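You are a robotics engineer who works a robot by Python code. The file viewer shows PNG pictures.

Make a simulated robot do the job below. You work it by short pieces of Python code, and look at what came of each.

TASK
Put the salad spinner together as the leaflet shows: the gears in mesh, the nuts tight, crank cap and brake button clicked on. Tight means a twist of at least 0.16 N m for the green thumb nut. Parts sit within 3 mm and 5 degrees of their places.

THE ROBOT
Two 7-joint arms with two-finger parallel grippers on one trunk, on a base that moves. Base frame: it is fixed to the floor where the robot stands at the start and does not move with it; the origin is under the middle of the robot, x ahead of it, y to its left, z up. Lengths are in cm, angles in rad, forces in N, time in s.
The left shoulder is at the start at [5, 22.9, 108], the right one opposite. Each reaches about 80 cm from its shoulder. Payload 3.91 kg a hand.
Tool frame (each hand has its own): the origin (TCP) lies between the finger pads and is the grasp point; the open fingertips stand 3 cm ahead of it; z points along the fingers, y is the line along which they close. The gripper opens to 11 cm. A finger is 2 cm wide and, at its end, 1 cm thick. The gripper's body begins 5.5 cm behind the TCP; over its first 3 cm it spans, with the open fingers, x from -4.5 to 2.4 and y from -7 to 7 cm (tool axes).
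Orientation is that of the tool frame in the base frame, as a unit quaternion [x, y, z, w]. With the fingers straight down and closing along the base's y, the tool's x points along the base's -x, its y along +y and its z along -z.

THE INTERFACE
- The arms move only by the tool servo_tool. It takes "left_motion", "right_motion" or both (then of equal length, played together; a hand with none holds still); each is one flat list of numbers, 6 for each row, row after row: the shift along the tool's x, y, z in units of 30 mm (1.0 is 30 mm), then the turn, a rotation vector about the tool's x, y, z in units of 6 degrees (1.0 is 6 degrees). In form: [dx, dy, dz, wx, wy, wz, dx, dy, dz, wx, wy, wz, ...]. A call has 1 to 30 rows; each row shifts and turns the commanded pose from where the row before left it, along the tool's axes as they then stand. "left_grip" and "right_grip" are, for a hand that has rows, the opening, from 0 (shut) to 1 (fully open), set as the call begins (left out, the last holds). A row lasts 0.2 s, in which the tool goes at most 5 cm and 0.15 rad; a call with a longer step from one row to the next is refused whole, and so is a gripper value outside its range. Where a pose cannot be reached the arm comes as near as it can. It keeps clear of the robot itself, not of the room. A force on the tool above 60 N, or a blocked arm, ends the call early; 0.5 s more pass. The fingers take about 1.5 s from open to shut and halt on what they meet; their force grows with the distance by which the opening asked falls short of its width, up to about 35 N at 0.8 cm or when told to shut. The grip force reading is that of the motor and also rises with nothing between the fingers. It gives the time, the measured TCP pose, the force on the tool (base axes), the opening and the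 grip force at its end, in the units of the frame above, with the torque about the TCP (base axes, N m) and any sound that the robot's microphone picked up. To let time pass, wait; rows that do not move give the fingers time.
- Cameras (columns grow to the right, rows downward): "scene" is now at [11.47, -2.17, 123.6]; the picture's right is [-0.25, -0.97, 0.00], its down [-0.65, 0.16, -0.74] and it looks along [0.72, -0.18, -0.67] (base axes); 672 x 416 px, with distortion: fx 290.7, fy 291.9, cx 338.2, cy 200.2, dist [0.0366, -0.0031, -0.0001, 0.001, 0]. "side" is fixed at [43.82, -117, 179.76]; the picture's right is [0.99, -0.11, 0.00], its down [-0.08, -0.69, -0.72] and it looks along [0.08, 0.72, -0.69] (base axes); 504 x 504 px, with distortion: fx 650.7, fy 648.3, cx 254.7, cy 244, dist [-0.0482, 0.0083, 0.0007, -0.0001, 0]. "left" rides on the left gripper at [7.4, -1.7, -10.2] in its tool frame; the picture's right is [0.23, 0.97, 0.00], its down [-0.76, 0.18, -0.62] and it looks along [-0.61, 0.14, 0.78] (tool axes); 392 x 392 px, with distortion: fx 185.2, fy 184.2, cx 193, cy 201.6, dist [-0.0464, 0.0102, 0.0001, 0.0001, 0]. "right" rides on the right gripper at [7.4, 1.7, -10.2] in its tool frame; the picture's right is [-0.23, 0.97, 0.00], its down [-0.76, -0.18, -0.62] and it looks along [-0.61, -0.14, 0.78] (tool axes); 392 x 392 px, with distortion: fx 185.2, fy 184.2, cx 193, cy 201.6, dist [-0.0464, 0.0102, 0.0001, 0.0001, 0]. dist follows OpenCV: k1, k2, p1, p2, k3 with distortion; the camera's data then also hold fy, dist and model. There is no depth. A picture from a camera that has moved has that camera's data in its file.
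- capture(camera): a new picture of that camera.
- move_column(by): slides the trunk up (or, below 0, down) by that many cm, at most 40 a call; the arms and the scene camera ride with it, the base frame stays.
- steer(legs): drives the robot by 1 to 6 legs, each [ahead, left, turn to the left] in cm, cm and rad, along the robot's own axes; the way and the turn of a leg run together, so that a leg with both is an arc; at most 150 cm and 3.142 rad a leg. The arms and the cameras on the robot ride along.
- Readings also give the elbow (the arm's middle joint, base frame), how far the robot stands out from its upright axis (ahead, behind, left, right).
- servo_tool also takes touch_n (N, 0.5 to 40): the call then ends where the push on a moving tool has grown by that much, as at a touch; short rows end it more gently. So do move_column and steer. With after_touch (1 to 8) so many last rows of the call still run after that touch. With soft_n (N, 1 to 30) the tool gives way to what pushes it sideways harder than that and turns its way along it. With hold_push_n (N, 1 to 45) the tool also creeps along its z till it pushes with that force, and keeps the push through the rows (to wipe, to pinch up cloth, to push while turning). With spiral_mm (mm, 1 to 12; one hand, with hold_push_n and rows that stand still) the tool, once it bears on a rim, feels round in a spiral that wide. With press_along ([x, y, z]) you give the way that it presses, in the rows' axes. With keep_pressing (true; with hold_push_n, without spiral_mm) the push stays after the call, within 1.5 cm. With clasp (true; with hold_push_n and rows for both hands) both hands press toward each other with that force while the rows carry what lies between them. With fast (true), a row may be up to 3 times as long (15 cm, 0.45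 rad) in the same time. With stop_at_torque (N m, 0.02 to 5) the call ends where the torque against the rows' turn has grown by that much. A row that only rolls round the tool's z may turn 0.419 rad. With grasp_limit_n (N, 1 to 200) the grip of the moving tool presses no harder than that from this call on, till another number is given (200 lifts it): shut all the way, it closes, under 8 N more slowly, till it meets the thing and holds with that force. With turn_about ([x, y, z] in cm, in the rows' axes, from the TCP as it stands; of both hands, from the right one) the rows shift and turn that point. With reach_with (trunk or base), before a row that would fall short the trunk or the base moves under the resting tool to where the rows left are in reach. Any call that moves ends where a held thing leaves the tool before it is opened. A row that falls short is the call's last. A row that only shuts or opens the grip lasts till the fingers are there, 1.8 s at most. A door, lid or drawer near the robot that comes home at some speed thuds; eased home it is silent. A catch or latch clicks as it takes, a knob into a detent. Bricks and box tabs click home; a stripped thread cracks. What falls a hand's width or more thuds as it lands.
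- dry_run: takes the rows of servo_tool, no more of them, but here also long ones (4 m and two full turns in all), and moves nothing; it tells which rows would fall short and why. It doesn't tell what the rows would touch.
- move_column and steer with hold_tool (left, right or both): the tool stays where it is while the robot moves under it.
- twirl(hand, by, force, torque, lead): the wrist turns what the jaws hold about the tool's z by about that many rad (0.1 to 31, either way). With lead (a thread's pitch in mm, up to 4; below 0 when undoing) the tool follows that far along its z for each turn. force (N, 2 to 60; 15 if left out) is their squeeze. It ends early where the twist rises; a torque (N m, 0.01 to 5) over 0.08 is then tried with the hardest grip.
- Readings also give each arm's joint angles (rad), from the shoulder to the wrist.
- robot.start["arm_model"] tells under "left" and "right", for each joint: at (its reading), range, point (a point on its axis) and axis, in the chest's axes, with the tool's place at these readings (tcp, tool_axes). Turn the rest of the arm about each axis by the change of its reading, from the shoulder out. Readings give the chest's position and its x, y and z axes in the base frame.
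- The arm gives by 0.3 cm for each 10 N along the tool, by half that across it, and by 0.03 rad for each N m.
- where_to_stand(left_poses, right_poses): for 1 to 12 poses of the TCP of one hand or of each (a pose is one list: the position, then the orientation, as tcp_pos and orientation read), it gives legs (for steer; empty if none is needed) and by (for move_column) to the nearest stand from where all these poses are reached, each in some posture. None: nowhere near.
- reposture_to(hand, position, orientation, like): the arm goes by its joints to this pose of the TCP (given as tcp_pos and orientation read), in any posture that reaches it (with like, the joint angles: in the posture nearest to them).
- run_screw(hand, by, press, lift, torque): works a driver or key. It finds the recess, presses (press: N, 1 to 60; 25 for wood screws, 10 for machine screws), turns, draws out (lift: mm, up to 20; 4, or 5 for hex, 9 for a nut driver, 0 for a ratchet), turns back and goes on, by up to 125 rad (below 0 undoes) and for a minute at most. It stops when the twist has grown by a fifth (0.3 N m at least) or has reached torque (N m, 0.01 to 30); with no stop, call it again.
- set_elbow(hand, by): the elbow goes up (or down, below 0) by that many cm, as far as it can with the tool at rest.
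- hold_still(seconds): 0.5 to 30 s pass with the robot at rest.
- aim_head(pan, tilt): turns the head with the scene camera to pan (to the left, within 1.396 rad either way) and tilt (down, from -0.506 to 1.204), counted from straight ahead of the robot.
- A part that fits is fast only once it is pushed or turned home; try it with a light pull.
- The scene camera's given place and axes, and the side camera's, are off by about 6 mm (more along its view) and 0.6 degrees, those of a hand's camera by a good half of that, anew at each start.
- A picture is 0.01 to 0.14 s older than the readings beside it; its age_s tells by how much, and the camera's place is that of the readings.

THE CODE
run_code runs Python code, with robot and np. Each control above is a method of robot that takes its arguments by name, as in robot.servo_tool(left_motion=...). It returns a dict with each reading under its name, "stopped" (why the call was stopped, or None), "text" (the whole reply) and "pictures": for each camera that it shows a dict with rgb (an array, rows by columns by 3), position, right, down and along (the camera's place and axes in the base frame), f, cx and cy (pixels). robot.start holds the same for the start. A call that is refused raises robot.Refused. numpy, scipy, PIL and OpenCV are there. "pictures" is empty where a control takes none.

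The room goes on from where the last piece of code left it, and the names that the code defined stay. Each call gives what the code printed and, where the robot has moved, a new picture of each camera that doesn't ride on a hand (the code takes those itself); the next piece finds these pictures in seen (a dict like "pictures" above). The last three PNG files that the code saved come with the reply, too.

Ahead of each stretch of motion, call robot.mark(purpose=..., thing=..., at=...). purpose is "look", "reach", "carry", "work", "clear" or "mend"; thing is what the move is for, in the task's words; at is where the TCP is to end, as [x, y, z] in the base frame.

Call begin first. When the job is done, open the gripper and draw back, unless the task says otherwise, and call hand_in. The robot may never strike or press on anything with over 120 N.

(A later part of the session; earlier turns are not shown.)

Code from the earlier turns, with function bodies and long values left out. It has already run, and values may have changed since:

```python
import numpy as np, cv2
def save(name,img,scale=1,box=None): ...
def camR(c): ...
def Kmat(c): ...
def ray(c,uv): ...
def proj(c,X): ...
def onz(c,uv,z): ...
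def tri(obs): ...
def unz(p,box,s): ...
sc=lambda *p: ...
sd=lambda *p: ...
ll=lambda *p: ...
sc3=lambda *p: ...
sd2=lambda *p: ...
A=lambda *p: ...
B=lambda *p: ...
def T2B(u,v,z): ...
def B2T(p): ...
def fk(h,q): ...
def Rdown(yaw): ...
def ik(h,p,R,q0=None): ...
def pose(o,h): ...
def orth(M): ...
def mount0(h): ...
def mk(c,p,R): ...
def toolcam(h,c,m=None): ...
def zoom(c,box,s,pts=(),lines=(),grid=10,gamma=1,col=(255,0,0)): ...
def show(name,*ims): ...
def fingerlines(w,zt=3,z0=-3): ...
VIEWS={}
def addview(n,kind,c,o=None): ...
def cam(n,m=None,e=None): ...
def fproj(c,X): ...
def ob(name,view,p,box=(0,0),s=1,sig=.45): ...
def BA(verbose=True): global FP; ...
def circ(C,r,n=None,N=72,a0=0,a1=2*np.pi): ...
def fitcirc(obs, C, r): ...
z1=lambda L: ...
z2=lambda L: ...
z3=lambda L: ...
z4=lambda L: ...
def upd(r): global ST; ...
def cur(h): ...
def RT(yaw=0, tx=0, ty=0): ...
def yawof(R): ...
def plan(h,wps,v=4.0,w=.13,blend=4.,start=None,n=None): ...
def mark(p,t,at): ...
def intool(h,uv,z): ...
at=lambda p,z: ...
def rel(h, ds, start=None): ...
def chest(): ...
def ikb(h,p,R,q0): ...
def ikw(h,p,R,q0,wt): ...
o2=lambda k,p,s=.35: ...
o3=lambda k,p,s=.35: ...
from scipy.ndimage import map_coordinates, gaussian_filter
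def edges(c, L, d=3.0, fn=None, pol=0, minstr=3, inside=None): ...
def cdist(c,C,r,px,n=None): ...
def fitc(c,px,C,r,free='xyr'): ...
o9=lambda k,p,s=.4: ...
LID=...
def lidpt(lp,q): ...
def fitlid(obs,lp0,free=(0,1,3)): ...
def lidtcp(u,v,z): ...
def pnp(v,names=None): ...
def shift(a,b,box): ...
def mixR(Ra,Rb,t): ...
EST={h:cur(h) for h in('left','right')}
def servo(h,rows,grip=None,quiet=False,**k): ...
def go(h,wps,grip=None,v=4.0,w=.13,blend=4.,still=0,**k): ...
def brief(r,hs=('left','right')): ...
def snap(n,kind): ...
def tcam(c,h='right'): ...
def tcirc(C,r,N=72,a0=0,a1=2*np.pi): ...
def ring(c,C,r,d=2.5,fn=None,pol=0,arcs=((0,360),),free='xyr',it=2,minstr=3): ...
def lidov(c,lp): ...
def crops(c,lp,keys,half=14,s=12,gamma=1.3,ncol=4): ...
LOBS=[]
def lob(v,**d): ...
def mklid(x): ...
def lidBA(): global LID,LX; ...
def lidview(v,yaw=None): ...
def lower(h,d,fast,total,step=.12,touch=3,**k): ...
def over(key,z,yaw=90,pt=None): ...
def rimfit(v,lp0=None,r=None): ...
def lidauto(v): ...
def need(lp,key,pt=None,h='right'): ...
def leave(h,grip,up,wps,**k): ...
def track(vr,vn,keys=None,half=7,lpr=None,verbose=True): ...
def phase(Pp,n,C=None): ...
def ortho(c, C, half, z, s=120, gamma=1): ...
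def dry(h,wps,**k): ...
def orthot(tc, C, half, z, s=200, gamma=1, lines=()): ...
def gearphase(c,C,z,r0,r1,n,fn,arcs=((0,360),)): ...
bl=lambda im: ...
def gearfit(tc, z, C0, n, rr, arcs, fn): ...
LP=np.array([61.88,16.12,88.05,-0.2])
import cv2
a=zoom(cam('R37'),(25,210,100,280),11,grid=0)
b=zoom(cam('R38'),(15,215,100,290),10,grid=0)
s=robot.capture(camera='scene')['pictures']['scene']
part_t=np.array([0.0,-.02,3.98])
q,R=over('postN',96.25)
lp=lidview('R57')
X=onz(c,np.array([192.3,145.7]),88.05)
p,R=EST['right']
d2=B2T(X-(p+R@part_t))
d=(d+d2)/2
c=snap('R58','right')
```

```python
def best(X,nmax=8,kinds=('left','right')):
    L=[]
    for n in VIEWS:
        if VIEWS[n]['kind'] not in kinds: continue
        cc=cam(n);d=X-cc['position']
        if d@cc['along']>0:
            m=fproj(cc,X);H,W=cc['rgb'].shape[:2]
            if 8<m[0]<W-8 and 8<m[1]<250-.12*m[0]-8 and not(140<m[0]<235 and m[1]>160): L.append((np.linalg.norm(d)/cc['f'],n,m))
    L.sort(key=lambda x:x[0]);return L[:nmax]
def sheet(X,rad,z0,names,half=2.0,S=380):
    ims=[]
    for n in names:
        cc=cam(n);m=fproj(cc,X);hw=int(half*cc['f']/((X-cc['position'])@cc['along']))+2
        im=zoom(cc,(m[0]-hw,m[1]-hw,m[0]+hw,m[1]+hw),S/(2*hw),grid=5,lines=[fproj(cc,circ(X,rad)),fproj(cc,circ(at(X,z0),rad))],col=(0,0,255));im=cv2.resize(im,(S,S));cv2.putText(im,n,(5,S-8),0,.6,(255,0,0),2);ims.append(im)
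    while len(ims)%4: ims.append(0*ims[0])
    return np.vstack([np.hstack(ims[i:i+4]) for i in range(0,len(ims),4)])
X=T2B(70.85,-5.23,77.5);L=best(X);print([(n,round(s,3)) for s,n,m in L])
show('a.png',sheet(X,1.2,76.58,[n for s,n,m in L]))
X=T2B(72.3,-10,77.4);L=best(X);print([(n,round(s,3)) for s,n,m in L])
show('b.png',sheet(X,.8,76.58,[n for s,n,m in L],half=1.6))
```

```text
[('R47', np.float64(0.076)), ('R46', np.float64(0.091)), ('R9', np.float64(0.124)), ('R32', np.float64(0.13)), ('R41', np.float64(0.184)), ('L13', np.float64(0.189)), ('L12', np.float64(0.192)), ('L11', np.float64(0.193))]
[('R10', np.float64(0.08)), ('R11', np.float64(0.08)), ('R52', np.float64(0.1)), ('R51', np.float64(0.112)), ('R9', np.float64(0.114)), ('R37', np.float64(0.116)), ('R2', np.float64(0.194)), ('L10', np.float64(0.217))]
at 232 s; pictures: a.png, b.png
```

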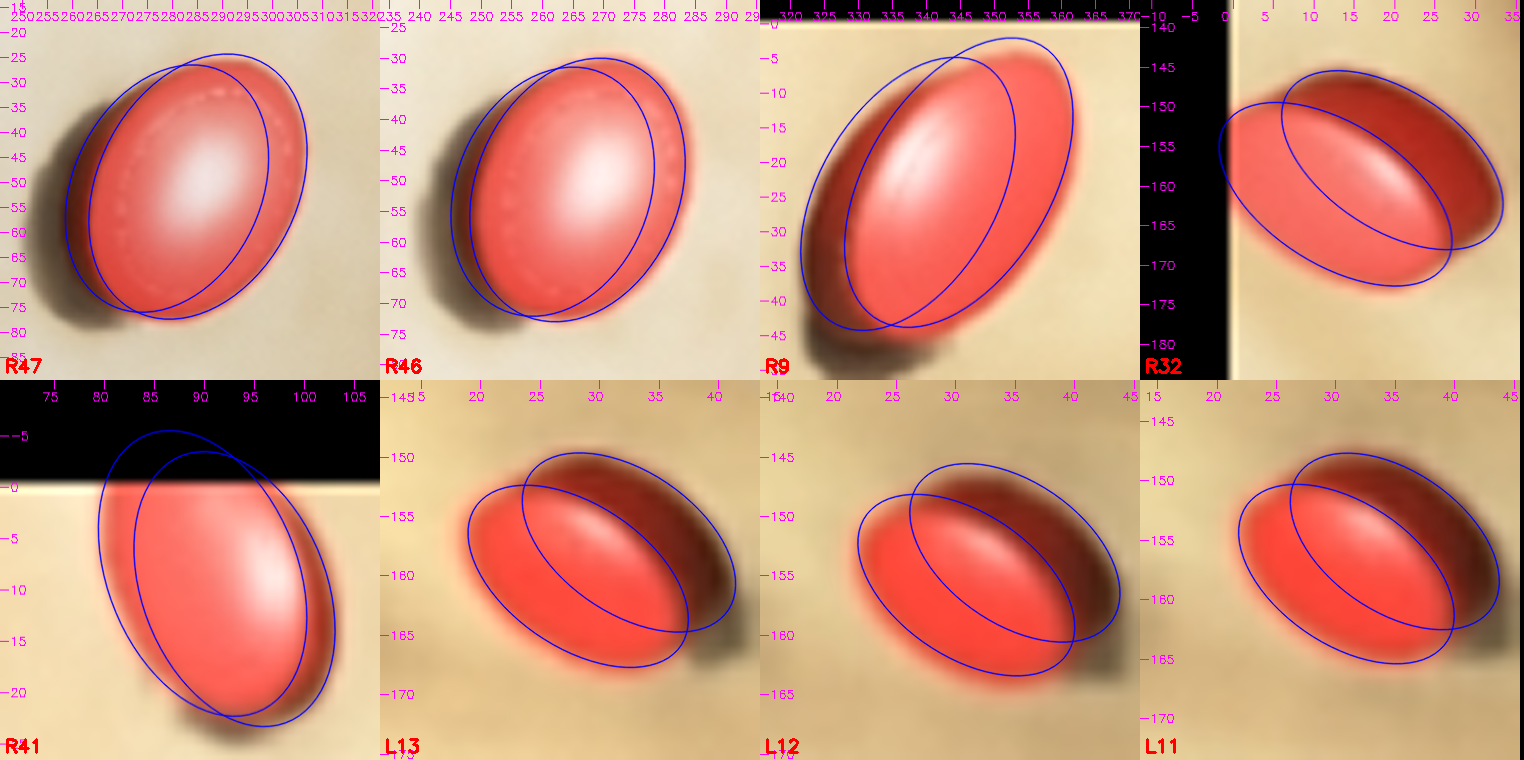

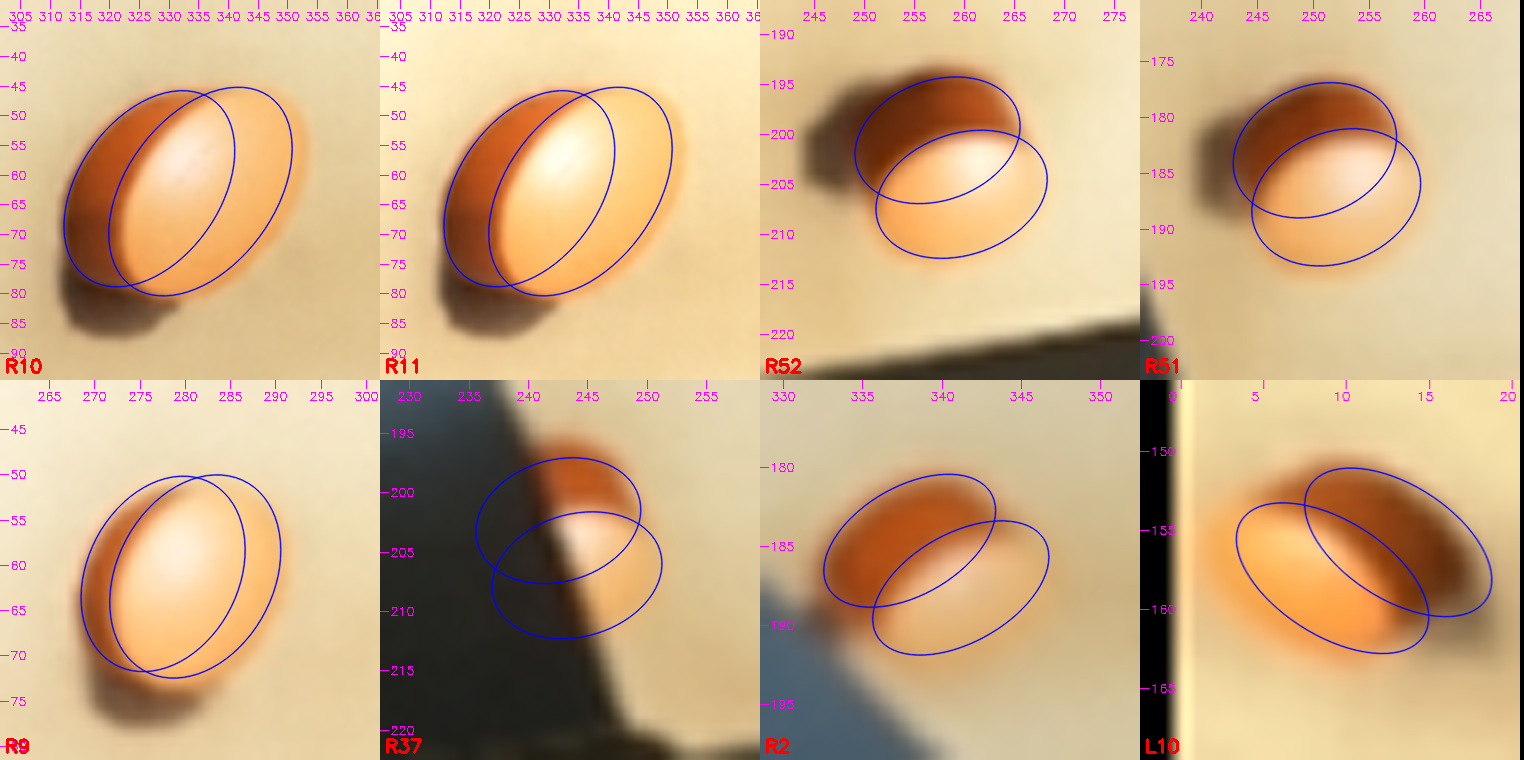

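```python
p,R=EST['right']
mark('clear','black spacer',at(p,97))
r=leave('right',2.3,4.8,[],v=2.5)
tgt=T2B(70.85,-5.2,82.4)
mark('reach','red brake button',tgt)
r=go('right',[(T2B(57.5,6.5,98.8),RT(90)),(at(tgt,89),RT(90)),(tgt,RT(90))],v=4.0,blend=5,grip=3.5)
c=snap('R59','right')
C=T2B(70.85,-5.2,77.55);m=fproj(c,C).astype(int)
fr=lambda im:im[...,0]-im[...,1]
b=zoom(c,(m[0]-24,m[1]-26,m[0]+24,m[1]+22),16,grid=5,lines=[fproj(c,circ(C,1.2)),fproj(c,circ(at(C,76.58),1.2))],col=(0,0,255))
show('a.png',cv2.resize(c['rgb'],None,fx=2,fy=2,interpolation=cv2.INTER_CUBIC),b)
```

```text
right uvz [56.58 12.82 97.  ] yaw 90.1 zdir [-0.004  0.001] F [0.2 0.3 0.7] T [ 0.01 -0.03  0.02] w 2.27 gf 0.0 q [ 1.72  0.3  -1.43  1.97  1.77 -1.68  0.12]
  t 233.8 []
  est [56.64 12.86 96.97] meas-pred [-0.09 -0.05  0.04]
right uvz [70.85 -5.28 82.3 ] yaw 90.2 zdir [0.002 0.003] F [-0.2  0.7 -1. ] T [ 0.02  0.03 -0.02] w 3.48 gf 0.1 q [ 1.44  0.74 -1.58  1.7   1.46 -1.48 -0.6 ]
  t 236.3 []
  est [70.85 -5.22 82.37] meas-pred [ 0.   -0.08 -0.1 ]
at 236 s; pictures: scene, side, a.png
```

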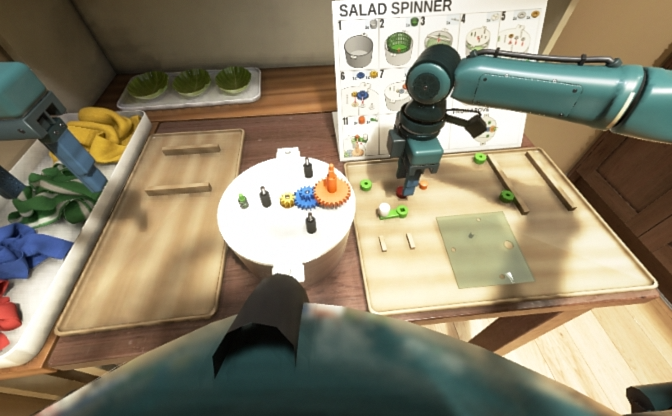

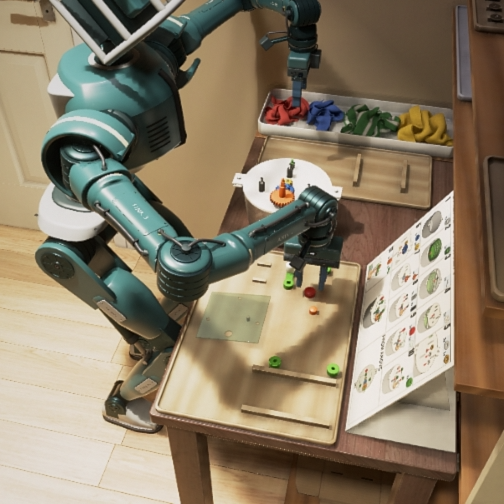

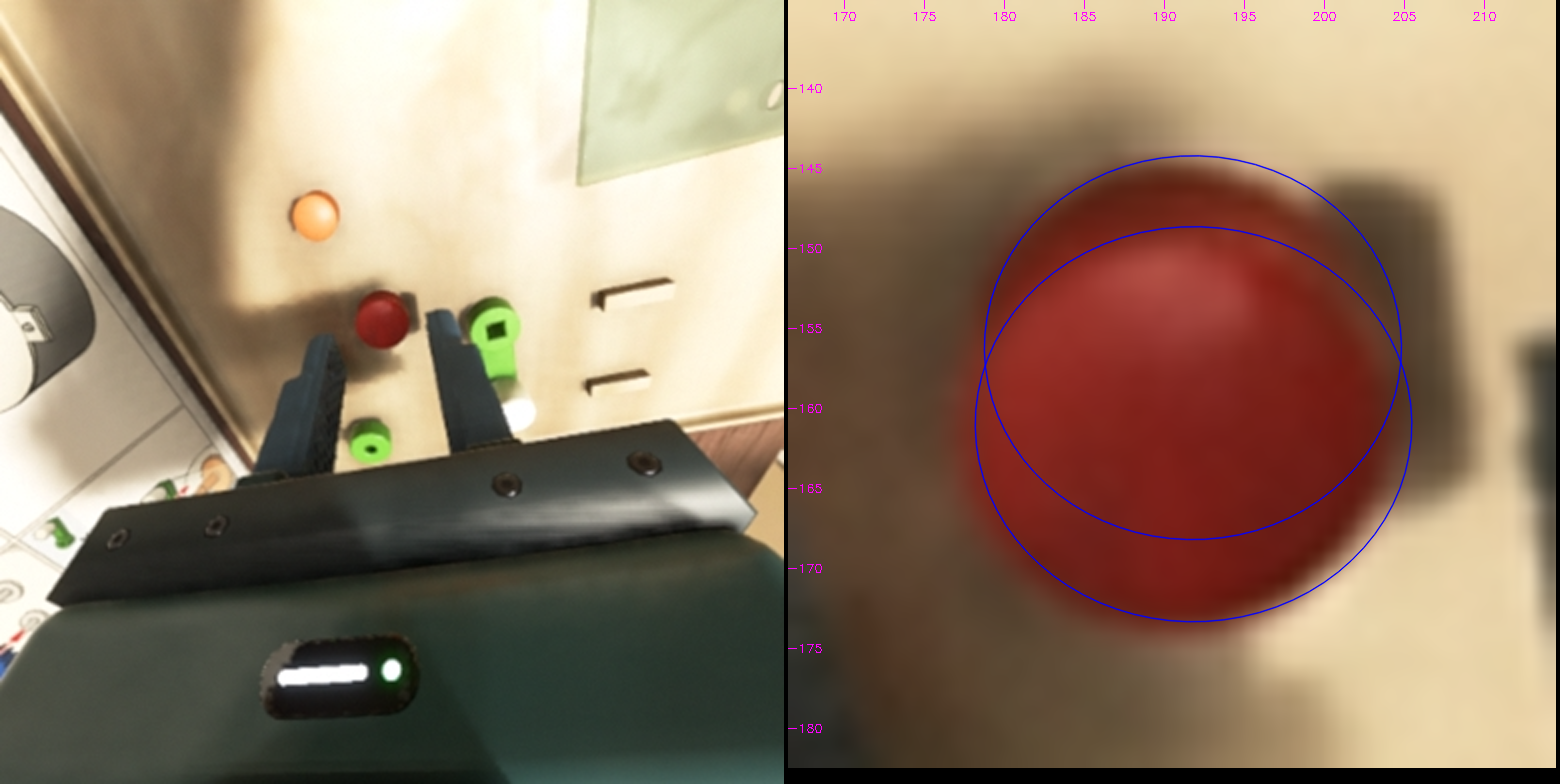

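```python
X=onz(c,np.array([190.8,161.5]),77.55);print(B2T(X))
tgt=at(X,79.75)
mark('reach','red brake button',tgt)
r=go('right',[(at(tgt,81.4),RT(90)),(tgt,RT(90))],v=.9,blend=1)
r=servo('right',np.zeros((1,6)),grip=0,grasp_limit_n=200)
c=snap('R60','right');tc=tcam(c)
ztop=EST['right'][0][2]-77.55;zb=EST['right'][0][2]-76.58
show('a.png',orthot(tc,(0,0),2,ztop,s=180,gamma=.6,lines=[circ(np.array([0,0,0.]),1.2)[:,:2]]),orthot(tc,(0,0),2,zb,s=180,gamma=.6,lines=[circ(np.array([0,0,0.]),1.2)[:,:2]]))
print(ztop,zb)
```

```text
[70.939 -5.227 77.55 ]
right uvz [70.92 -5.29 79.82] yaw 90.1 zdir [0.004 0.002] F [-0.1 -0.3  0.2] T [-0.01 -0.01 -0.02] w 3.48 gf 0.0 q [ 1.39  0.73 -1.6   1.68  1.42 -1.43 -0.6 ]
  t 237.6 []
  est [70.93 -5.25 79.77] meas-pred [-0.02 -0.06  0.07]
right uvz [70.92 -5.29 79.82] yaw 90.1 zdir [0.004 0.002] F [-0.3 -0.1 -0.4] T [-0.01 -0.01 -0.01] w 2.28 gf 34.8 q [ 1.39  0.73 -1.6   1.68  1.42 -1.43 -0.6 ]
  t 238.4 []
  est [70.93 -5.25 79.77] meas-pred [-0.01 -0.04  0.05]
2.2210000000000036 3.1910000000000025
at 238 s; pictures: scene, side, a.png
```

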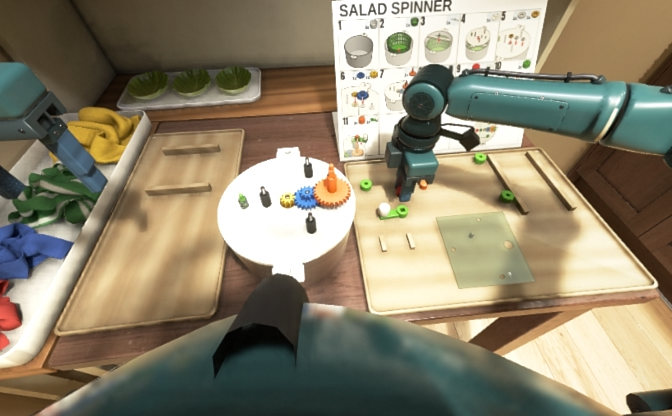

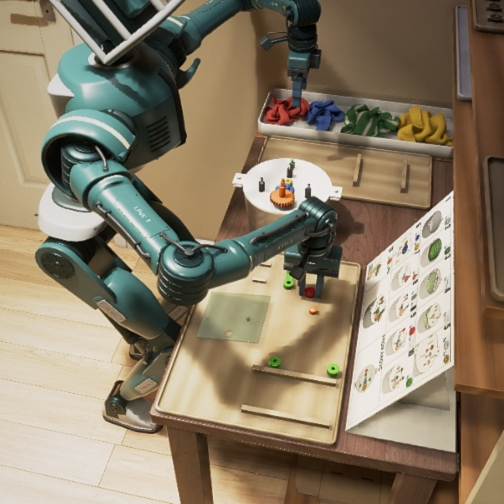

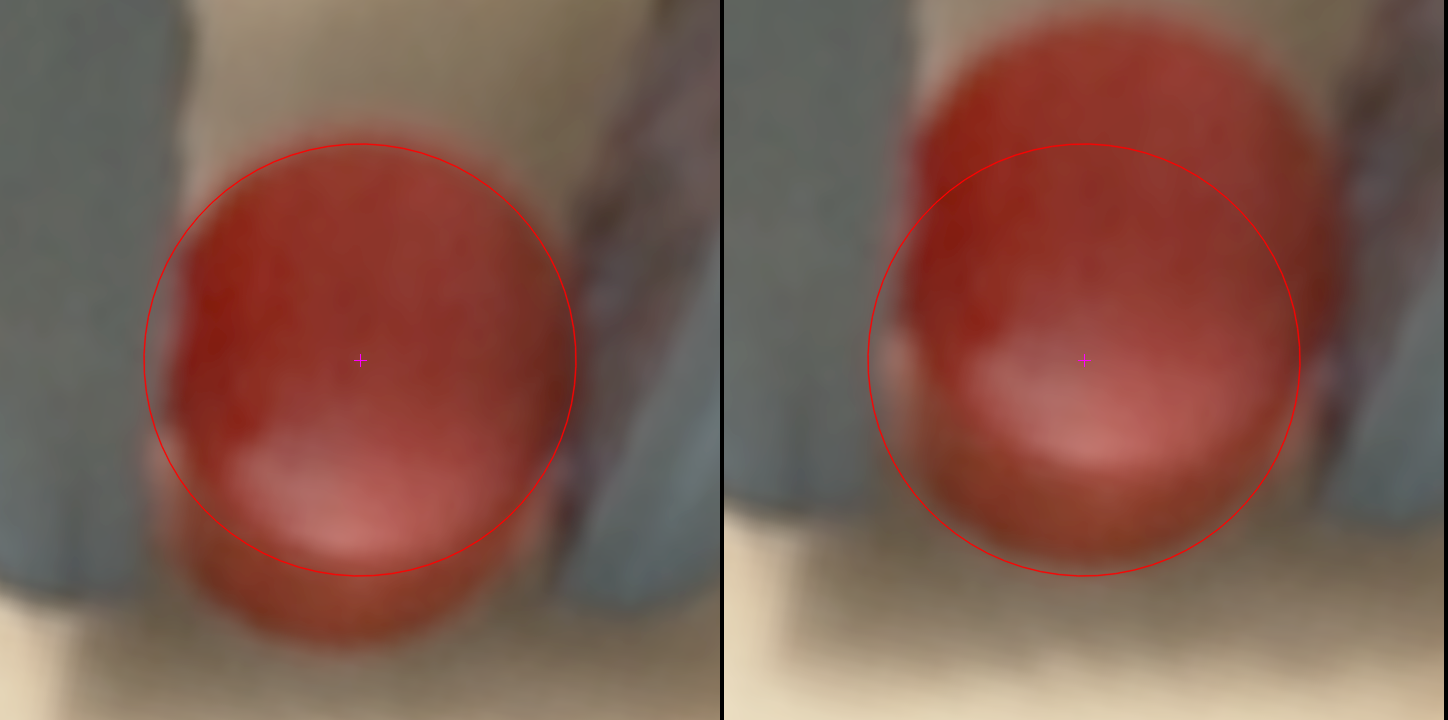

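```python
part_t=np.array([-.06,-.02,3.19])
q,R=over('brake',94.4)
mark('carry','red brake button',at(q,92.9))
p=EST['right'][0]
r=go('right',[(at(p,86),R),(T2B(69.5,1.5,98.8),R),(at(q,98.8),R),(q,R)],v=4.0,blend=4)
c=snap('R61','right')
show('a.png',cv2.resize(c['rgb'],None,fx=2,fy=2,interpolation=cv2.INTER_CUBIC),zoom(c,(160,130,225,195),12,grid=5,pts=[fproj(c,lidpt(LP,k)) for k in('brake','braketip')],lines=[fproj(c,circ(lidpt(LP,'brake'),.62))],col=(0,0,255)))
show('b.png',crops(c,LP,['postL','pinB','lugN','lugF']))
o=track('R44','R61')
```

```text
right uvz [61.95 22.51 94.3 ] yaw 90.1 zdir [ 0.006 -0.002] F [-0.4 -0.1  0.1] T [ 0.02  0.02 -0.01] w 2.28 gf 35.0 q [ 1.67 -0.   -1.5   1.53  1.67 -1.65 -0.03]
  t 241.4 []
  est [61.9  22.36 94.37] meas-pred [ 0.07  0.22 -0.1 ]
  brake [192.7 150.5] [ 1.  -3.7] ncc 0.80
  postLtip [185.7 132.3] [ 4.5 -1.8] ncc 0.87
  postL [186.3 115.2] [ 3.2 -4.5] ncc 0.73
  pinBtip [156.1  23. ] [ 0.1 -1.6] ncc 1.00
at 241 s; pictures: scene, side, a.png, b.png
```

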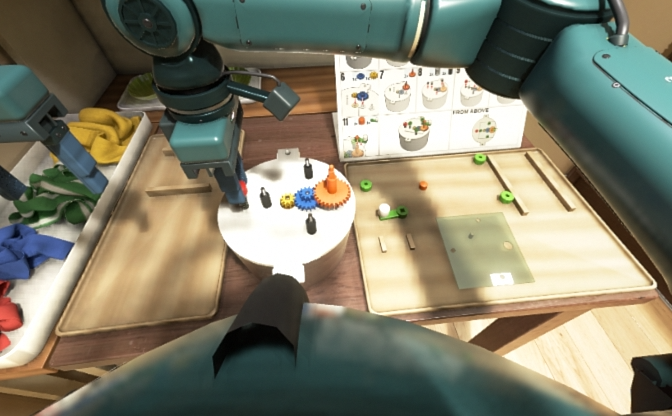

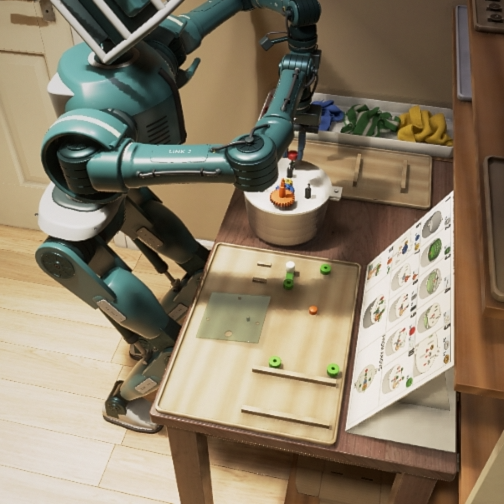

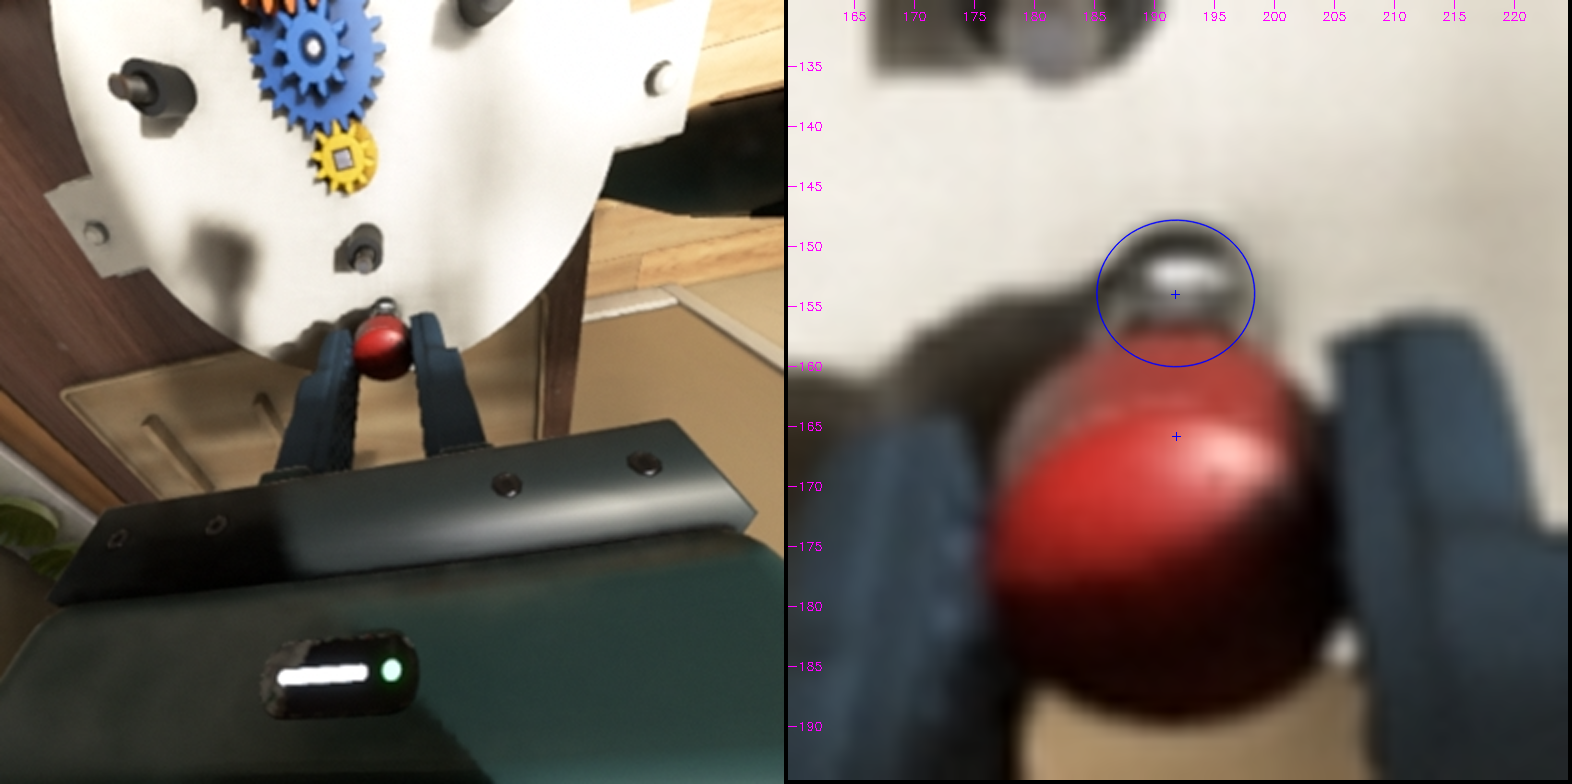

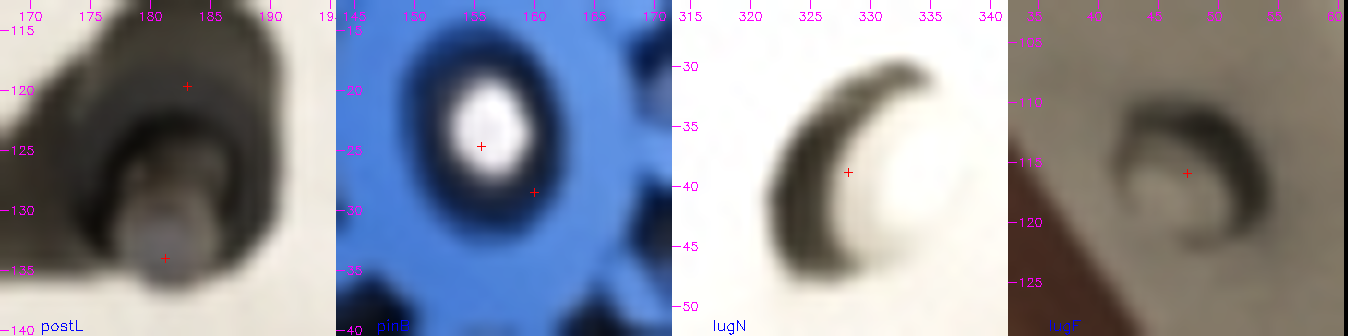

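```python
lob('R61',postLtip=(181.4,132.7),pinBtip=(156.1,23.0),brake=(191.9,153.1))
lp=lidview('R61');d=need(lp,'brake')
X=onz(c,np.array([191.9,153.1]),88.05);p,R=EST['right'];d2=B2T(X-(p+R@part_t));print(d2)
d=(d+d2)/2
r=lower('right',(d[0],d[1]),.5,2.0,step=.1,touch=4)
c=snap('R62','right')
show('a.png',cv2.resize(c['rgb'],None,fx=2,fy=2,interpolation=cv2.INTER_CUBIC),zoom(c,(160,135,225,200),12,grid=5,pts=[fproj(c,lidpt(LP,k)) for k in('brake','braketip')],col=(0,0,255)))
```

```text
R61 lid [61.844 16.05  87.992 -0.361] err 0.03
part [61.93 22.42 91.18] need [-0.045 -0.134 -3.188]
[-0.057 -0.158 -3.13 ]
right uvz [61.65 22.23 93.67] yaw 90.1 zdir [ 0.006 -0.002] F [ 1.1 -0.4  0.5] T [0.   0.   0.03] w 2.28 gf 35.6 q [ 1.66  0.   -1.51  1.54  1.66 -1.64 -0.02]
  t 243.3 ["stopped in row 7 (right hand): the force on the tool changed by as much as was asked; the commanded pose now lies on the row's line, as far along as the tool got"]
  est [61.65 22.23 93.67] meas-pred [-0.2   0.02  1.3 ]
  went down 0.70
at 243 s; pictures: scene, side, a.png
```

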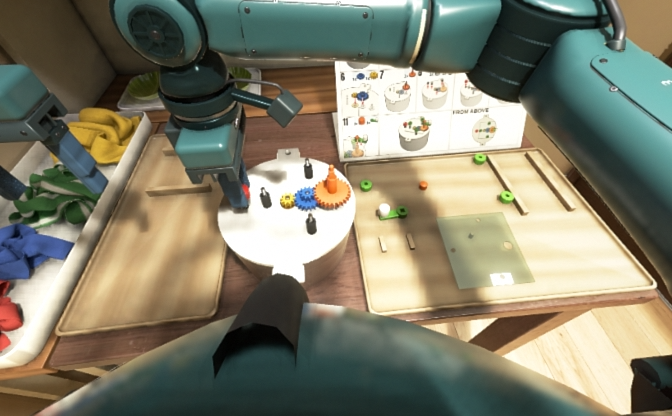

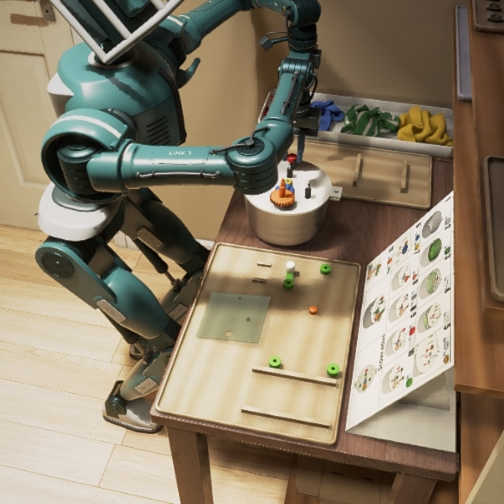

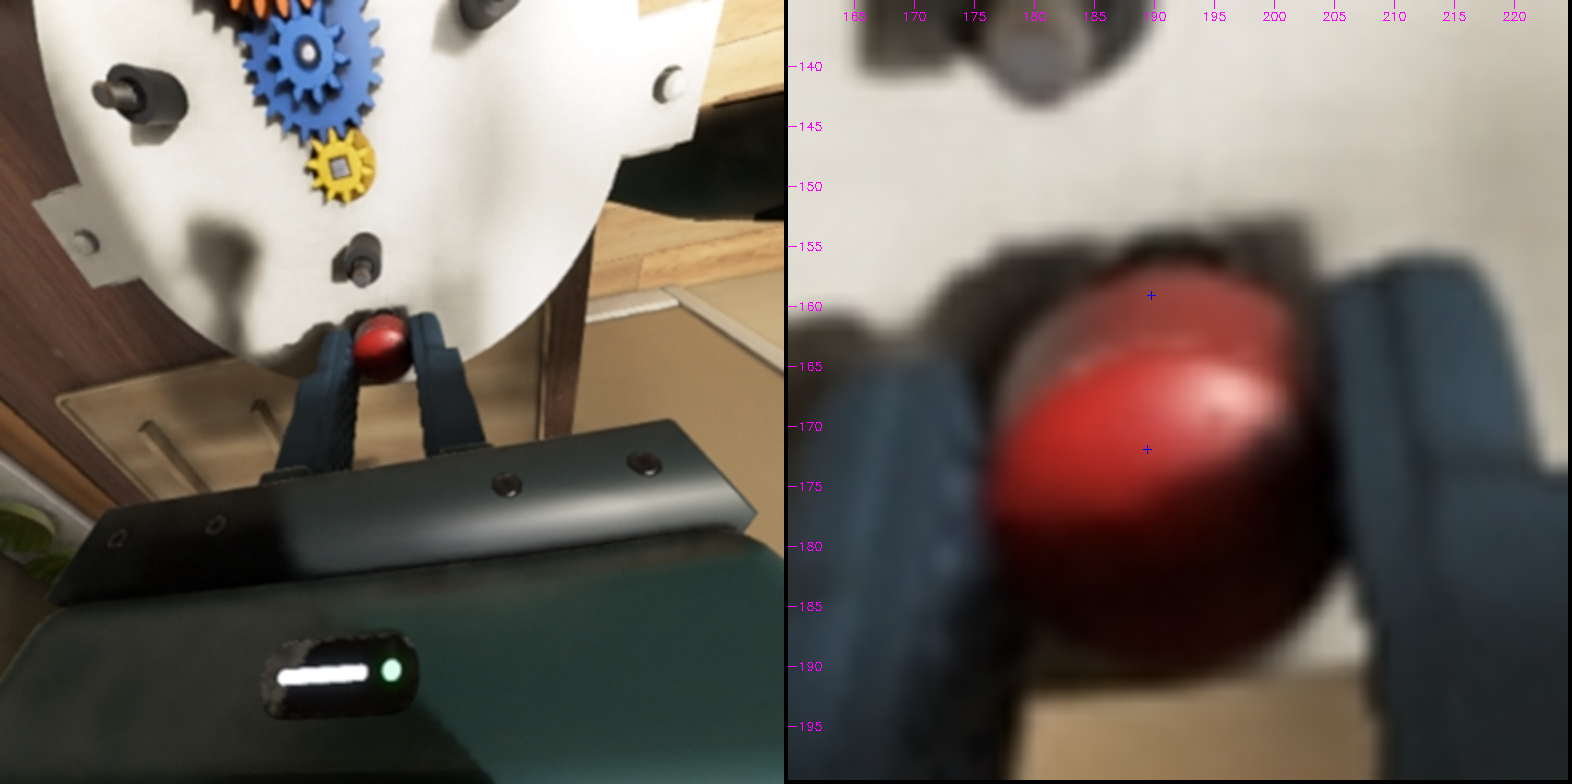

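```python
o=track('R61','R62',keys=['postLtip','pinBtip']);lob('R62',**{k:tuple(v) for k,v in o.items()})
# extra features by patch tracking
def ptrack(vr,vn,pts,half=7):
    n0=len(LOBS);out=[]
    cr,cn=cam(vr),cam(vn);g=lambda c:gaussian_filter(c['rgb'].astype(float).mean(2),.5);Ir,In=g(cr),g(cn)
    yy,xx=np.mgrid[-half:half+1,-half:half+1];w=np.exp(-(xx**2+yy**2)/(2*(half*.6)**2)).ravel()
    for uv,z in pts:
        uv=np.array(uv,float);grid=np.c_[xx.ravel(),yy.ravel()]+uv
        P2=fproj(cn,onz(cr,grid,z));X0=onz(cr,uv,z);c0=fproj(cn,X0);a=map_coordinates(Ir,grid.T[::-1],order=1,mode='nearest')
        def sc(d):
            b=map_coordinates(In,(P2+d).T[::-1],order=1,mode='nearest');A=a-np.average(a,weights=w);B_=b-np.average(b,weights=w)
            return (w*A*B_).sum()/np.sqrt((w*A*A).sum()*(w*B_*B_).sum()+1e-9)
        bb=np.zeros(2)
        for rng,st in((5,.5),(.5,.1)):
            cand=[bb+[i,j] for i in np.arange(-rng,rng+.01,st) for j in np.arange(-rng,rng+.01,st)];ss=[sc(x) for x in cand];bb=cand[int(np.argmax(ss))]
        out.append((X0,c0+bb,max(ss)))
    good=[o for o in out if o[2]>.9]
    from scipy.optimize import least_squares
    f=lambda t:np.concatenate([fproj(cn,X+t)-uv for X,uv,s in good])
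    s=least_squares(f,np.zeros(3));print('ncc',[round(o[2],2) for o in out],'shift',B2T(s.x).round(3),'res',np.abs(s.fun).mean().round(2));return s.x
t=ptrack('R61','R62',[((181.4,130),91.3),((156.1,23),89.94),((171.5,79.5),89.1),((329,38.5),88.3),((47.5,116),88.3),((61,42),91.4)])
lp61=lidview('R61');lp=lp61.copy();lp[:3]+=B2T(t);d=need(lp,'brake')
tc=tcam(cam('R62'));show('a.png',orthot(tc,(0,0),2,2.22,s=180,gamma=.6,lines=[circ(np.array([-.06,-.02,0.]),1.2)[:,:2]]),orthot(tc,(0,0),2,3.19,s=180,gamma=.6,lines=[circ(np.array([-.06,-.02,0.]),1.2)[:,:2]]))
```

```text
postLtip [180.5 138.6] [ 2.5 -0.3] ncc 0.96
  pinBtip [153.5  25.6] [ 2.4 -0. ] ncc 1.00
ncc [np.float64(0.94), np.float64(1.0), np.float64(0.93), np.float64(1.0), np.float64(0.9), np.float64(0.97)] shift [-0.122  0.03   0.024] res 0.29
R61 lid [61.844 16.05  87.992 -0.361] err 0.03
part [61.69 22.29 90.48] need [ 0.07   0.027 -2.464]
at 243 s; pictures: a.png
```

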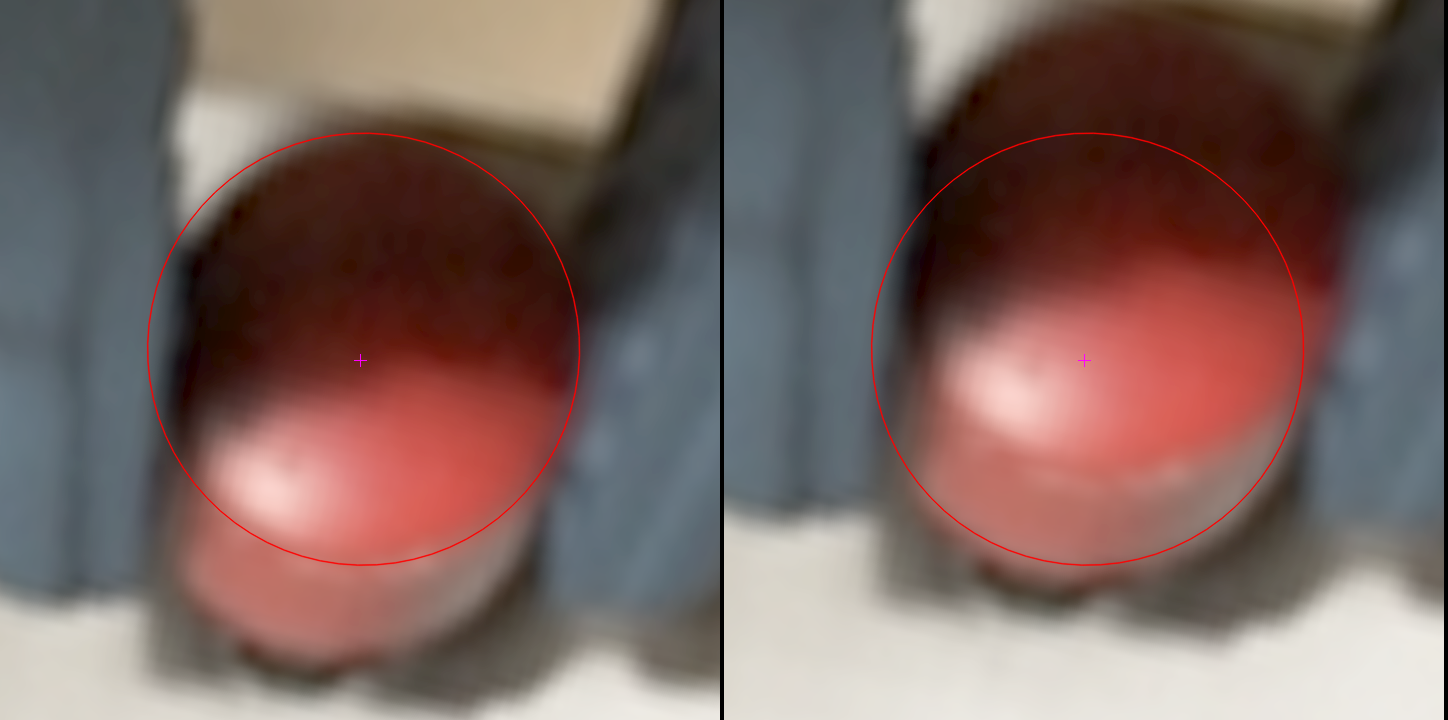

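```python
mark('work','red brake button',at(EST['right'][0],92.8))
ds=[(.04,.025,0),(.04,.02,0)]+[(0,0,-.1)]*16
z0=cur('right')[0][2]
r=servo('right',rel('right',ds),touch_n=18);print('down',z0-cur('right')[0][2])
c=snap('R63','right')
show('a.png',cv2.resize(c['rgb'],None,fx=2,fy=2,interpolation=cv2.INTER_CUBIC),zoom(c,(160,135,225,200),12,grid=5,pts=[fproj(c,lidpt(LP,k)) for k in('brake','braketip')],col=(0,0,255)))
```

```text
right uvz [61.83 22.4  92.89] yaw 90.1 zdir [0.01  0.003] F [ 0.1  0.9 17.9] T [-0.02  0.02  0.03] w 2.28 gf 35.7 q [ 1.64  0.   -1.52  1.54  1.64 -1.62 -0.02]
  t 247.1 ['heard: snap']
  est [61.83 22.4  92.89] meas-pred [0.1  0.12 0.82]
down 0.7800000000000011
at 247 s; pictures: scene, side, a.png
```

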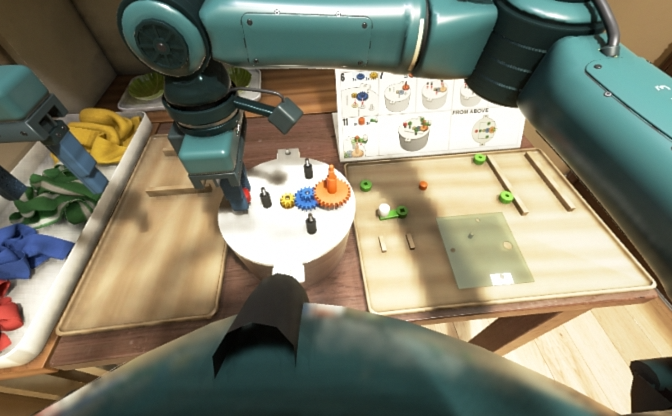

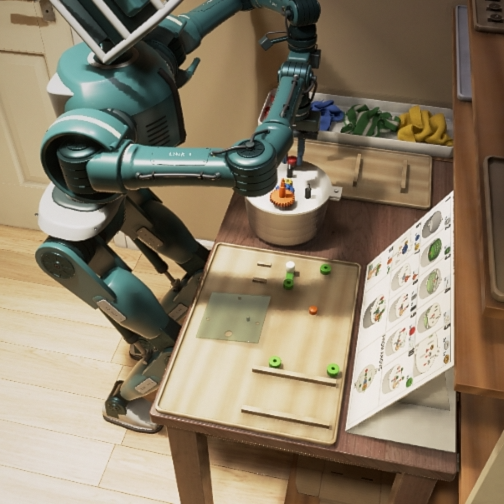

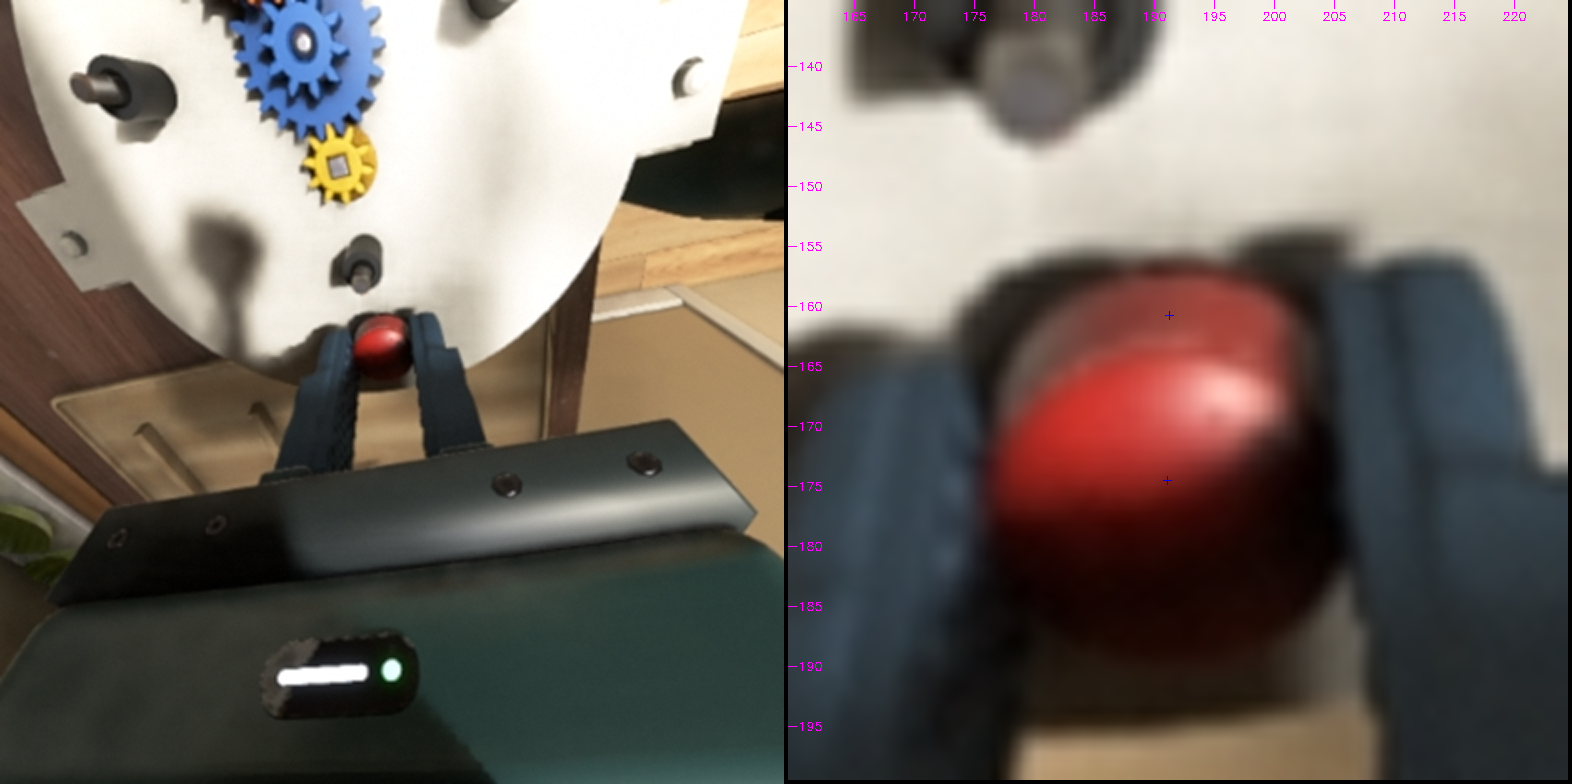

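```python
p0=EST['right'][0].copy()
mark('clear','red brake button',at(p0,96))
r=servo('right',rel('right',[(0,0,.4),(0,0,.35)]));EST['right']=cur('right')
r=leave('right',3.4,3.2,[],v=2.0)
c=snap('R64','right');cl=snap('L16','left')
show('a.png',zoom(cam('R2'),(255,135,345,225),9,grid=10,gamma=.5),zoom(cam('R2'),(60,165,150,255),9,grid=10,gamma=.5))
show('b.png',cv2.resize(c['rgb'],None,fx=2,fy=2,interpolation=cv2.INTER_CUBIC),cv2.resize(cl['rgb'],None,fx=2,fy=2,interpolation=cv2.INTER_CUBIC))
```

```text
right uvz [61.84 22.39 92.89] yaw 90.1 zdir [0.006 0.001] F [0.6 3.3 2.1] T [ 0.11 -0.01  0.01] w 2.28 gf 35.5 q [ 1.64  0.   -1.52  1.54  1.64 -1.62 -0.02]
  t 247.9 []
  est [61.84 22.39 92.89] meas-pred [ 0.01 -0.01 -0.75]
right uvz [61.99 22.19 95.82] yaw 90.1 zdir [ 0.004 -0.008] F [-1.1  0.1  0. ] T [0.01 0.01 0.01] w 3.38 gf 0.1 q [ 1.69 -0.   -1.47  1.52  1.68 -1.68 -0.03]
  t 249.4 []
  est [61.89 22.33 96.01] meas-pred [ 0.15 -0.2  -0.27]
at 249 s; pictures: scene, side, a.png, b.png
```

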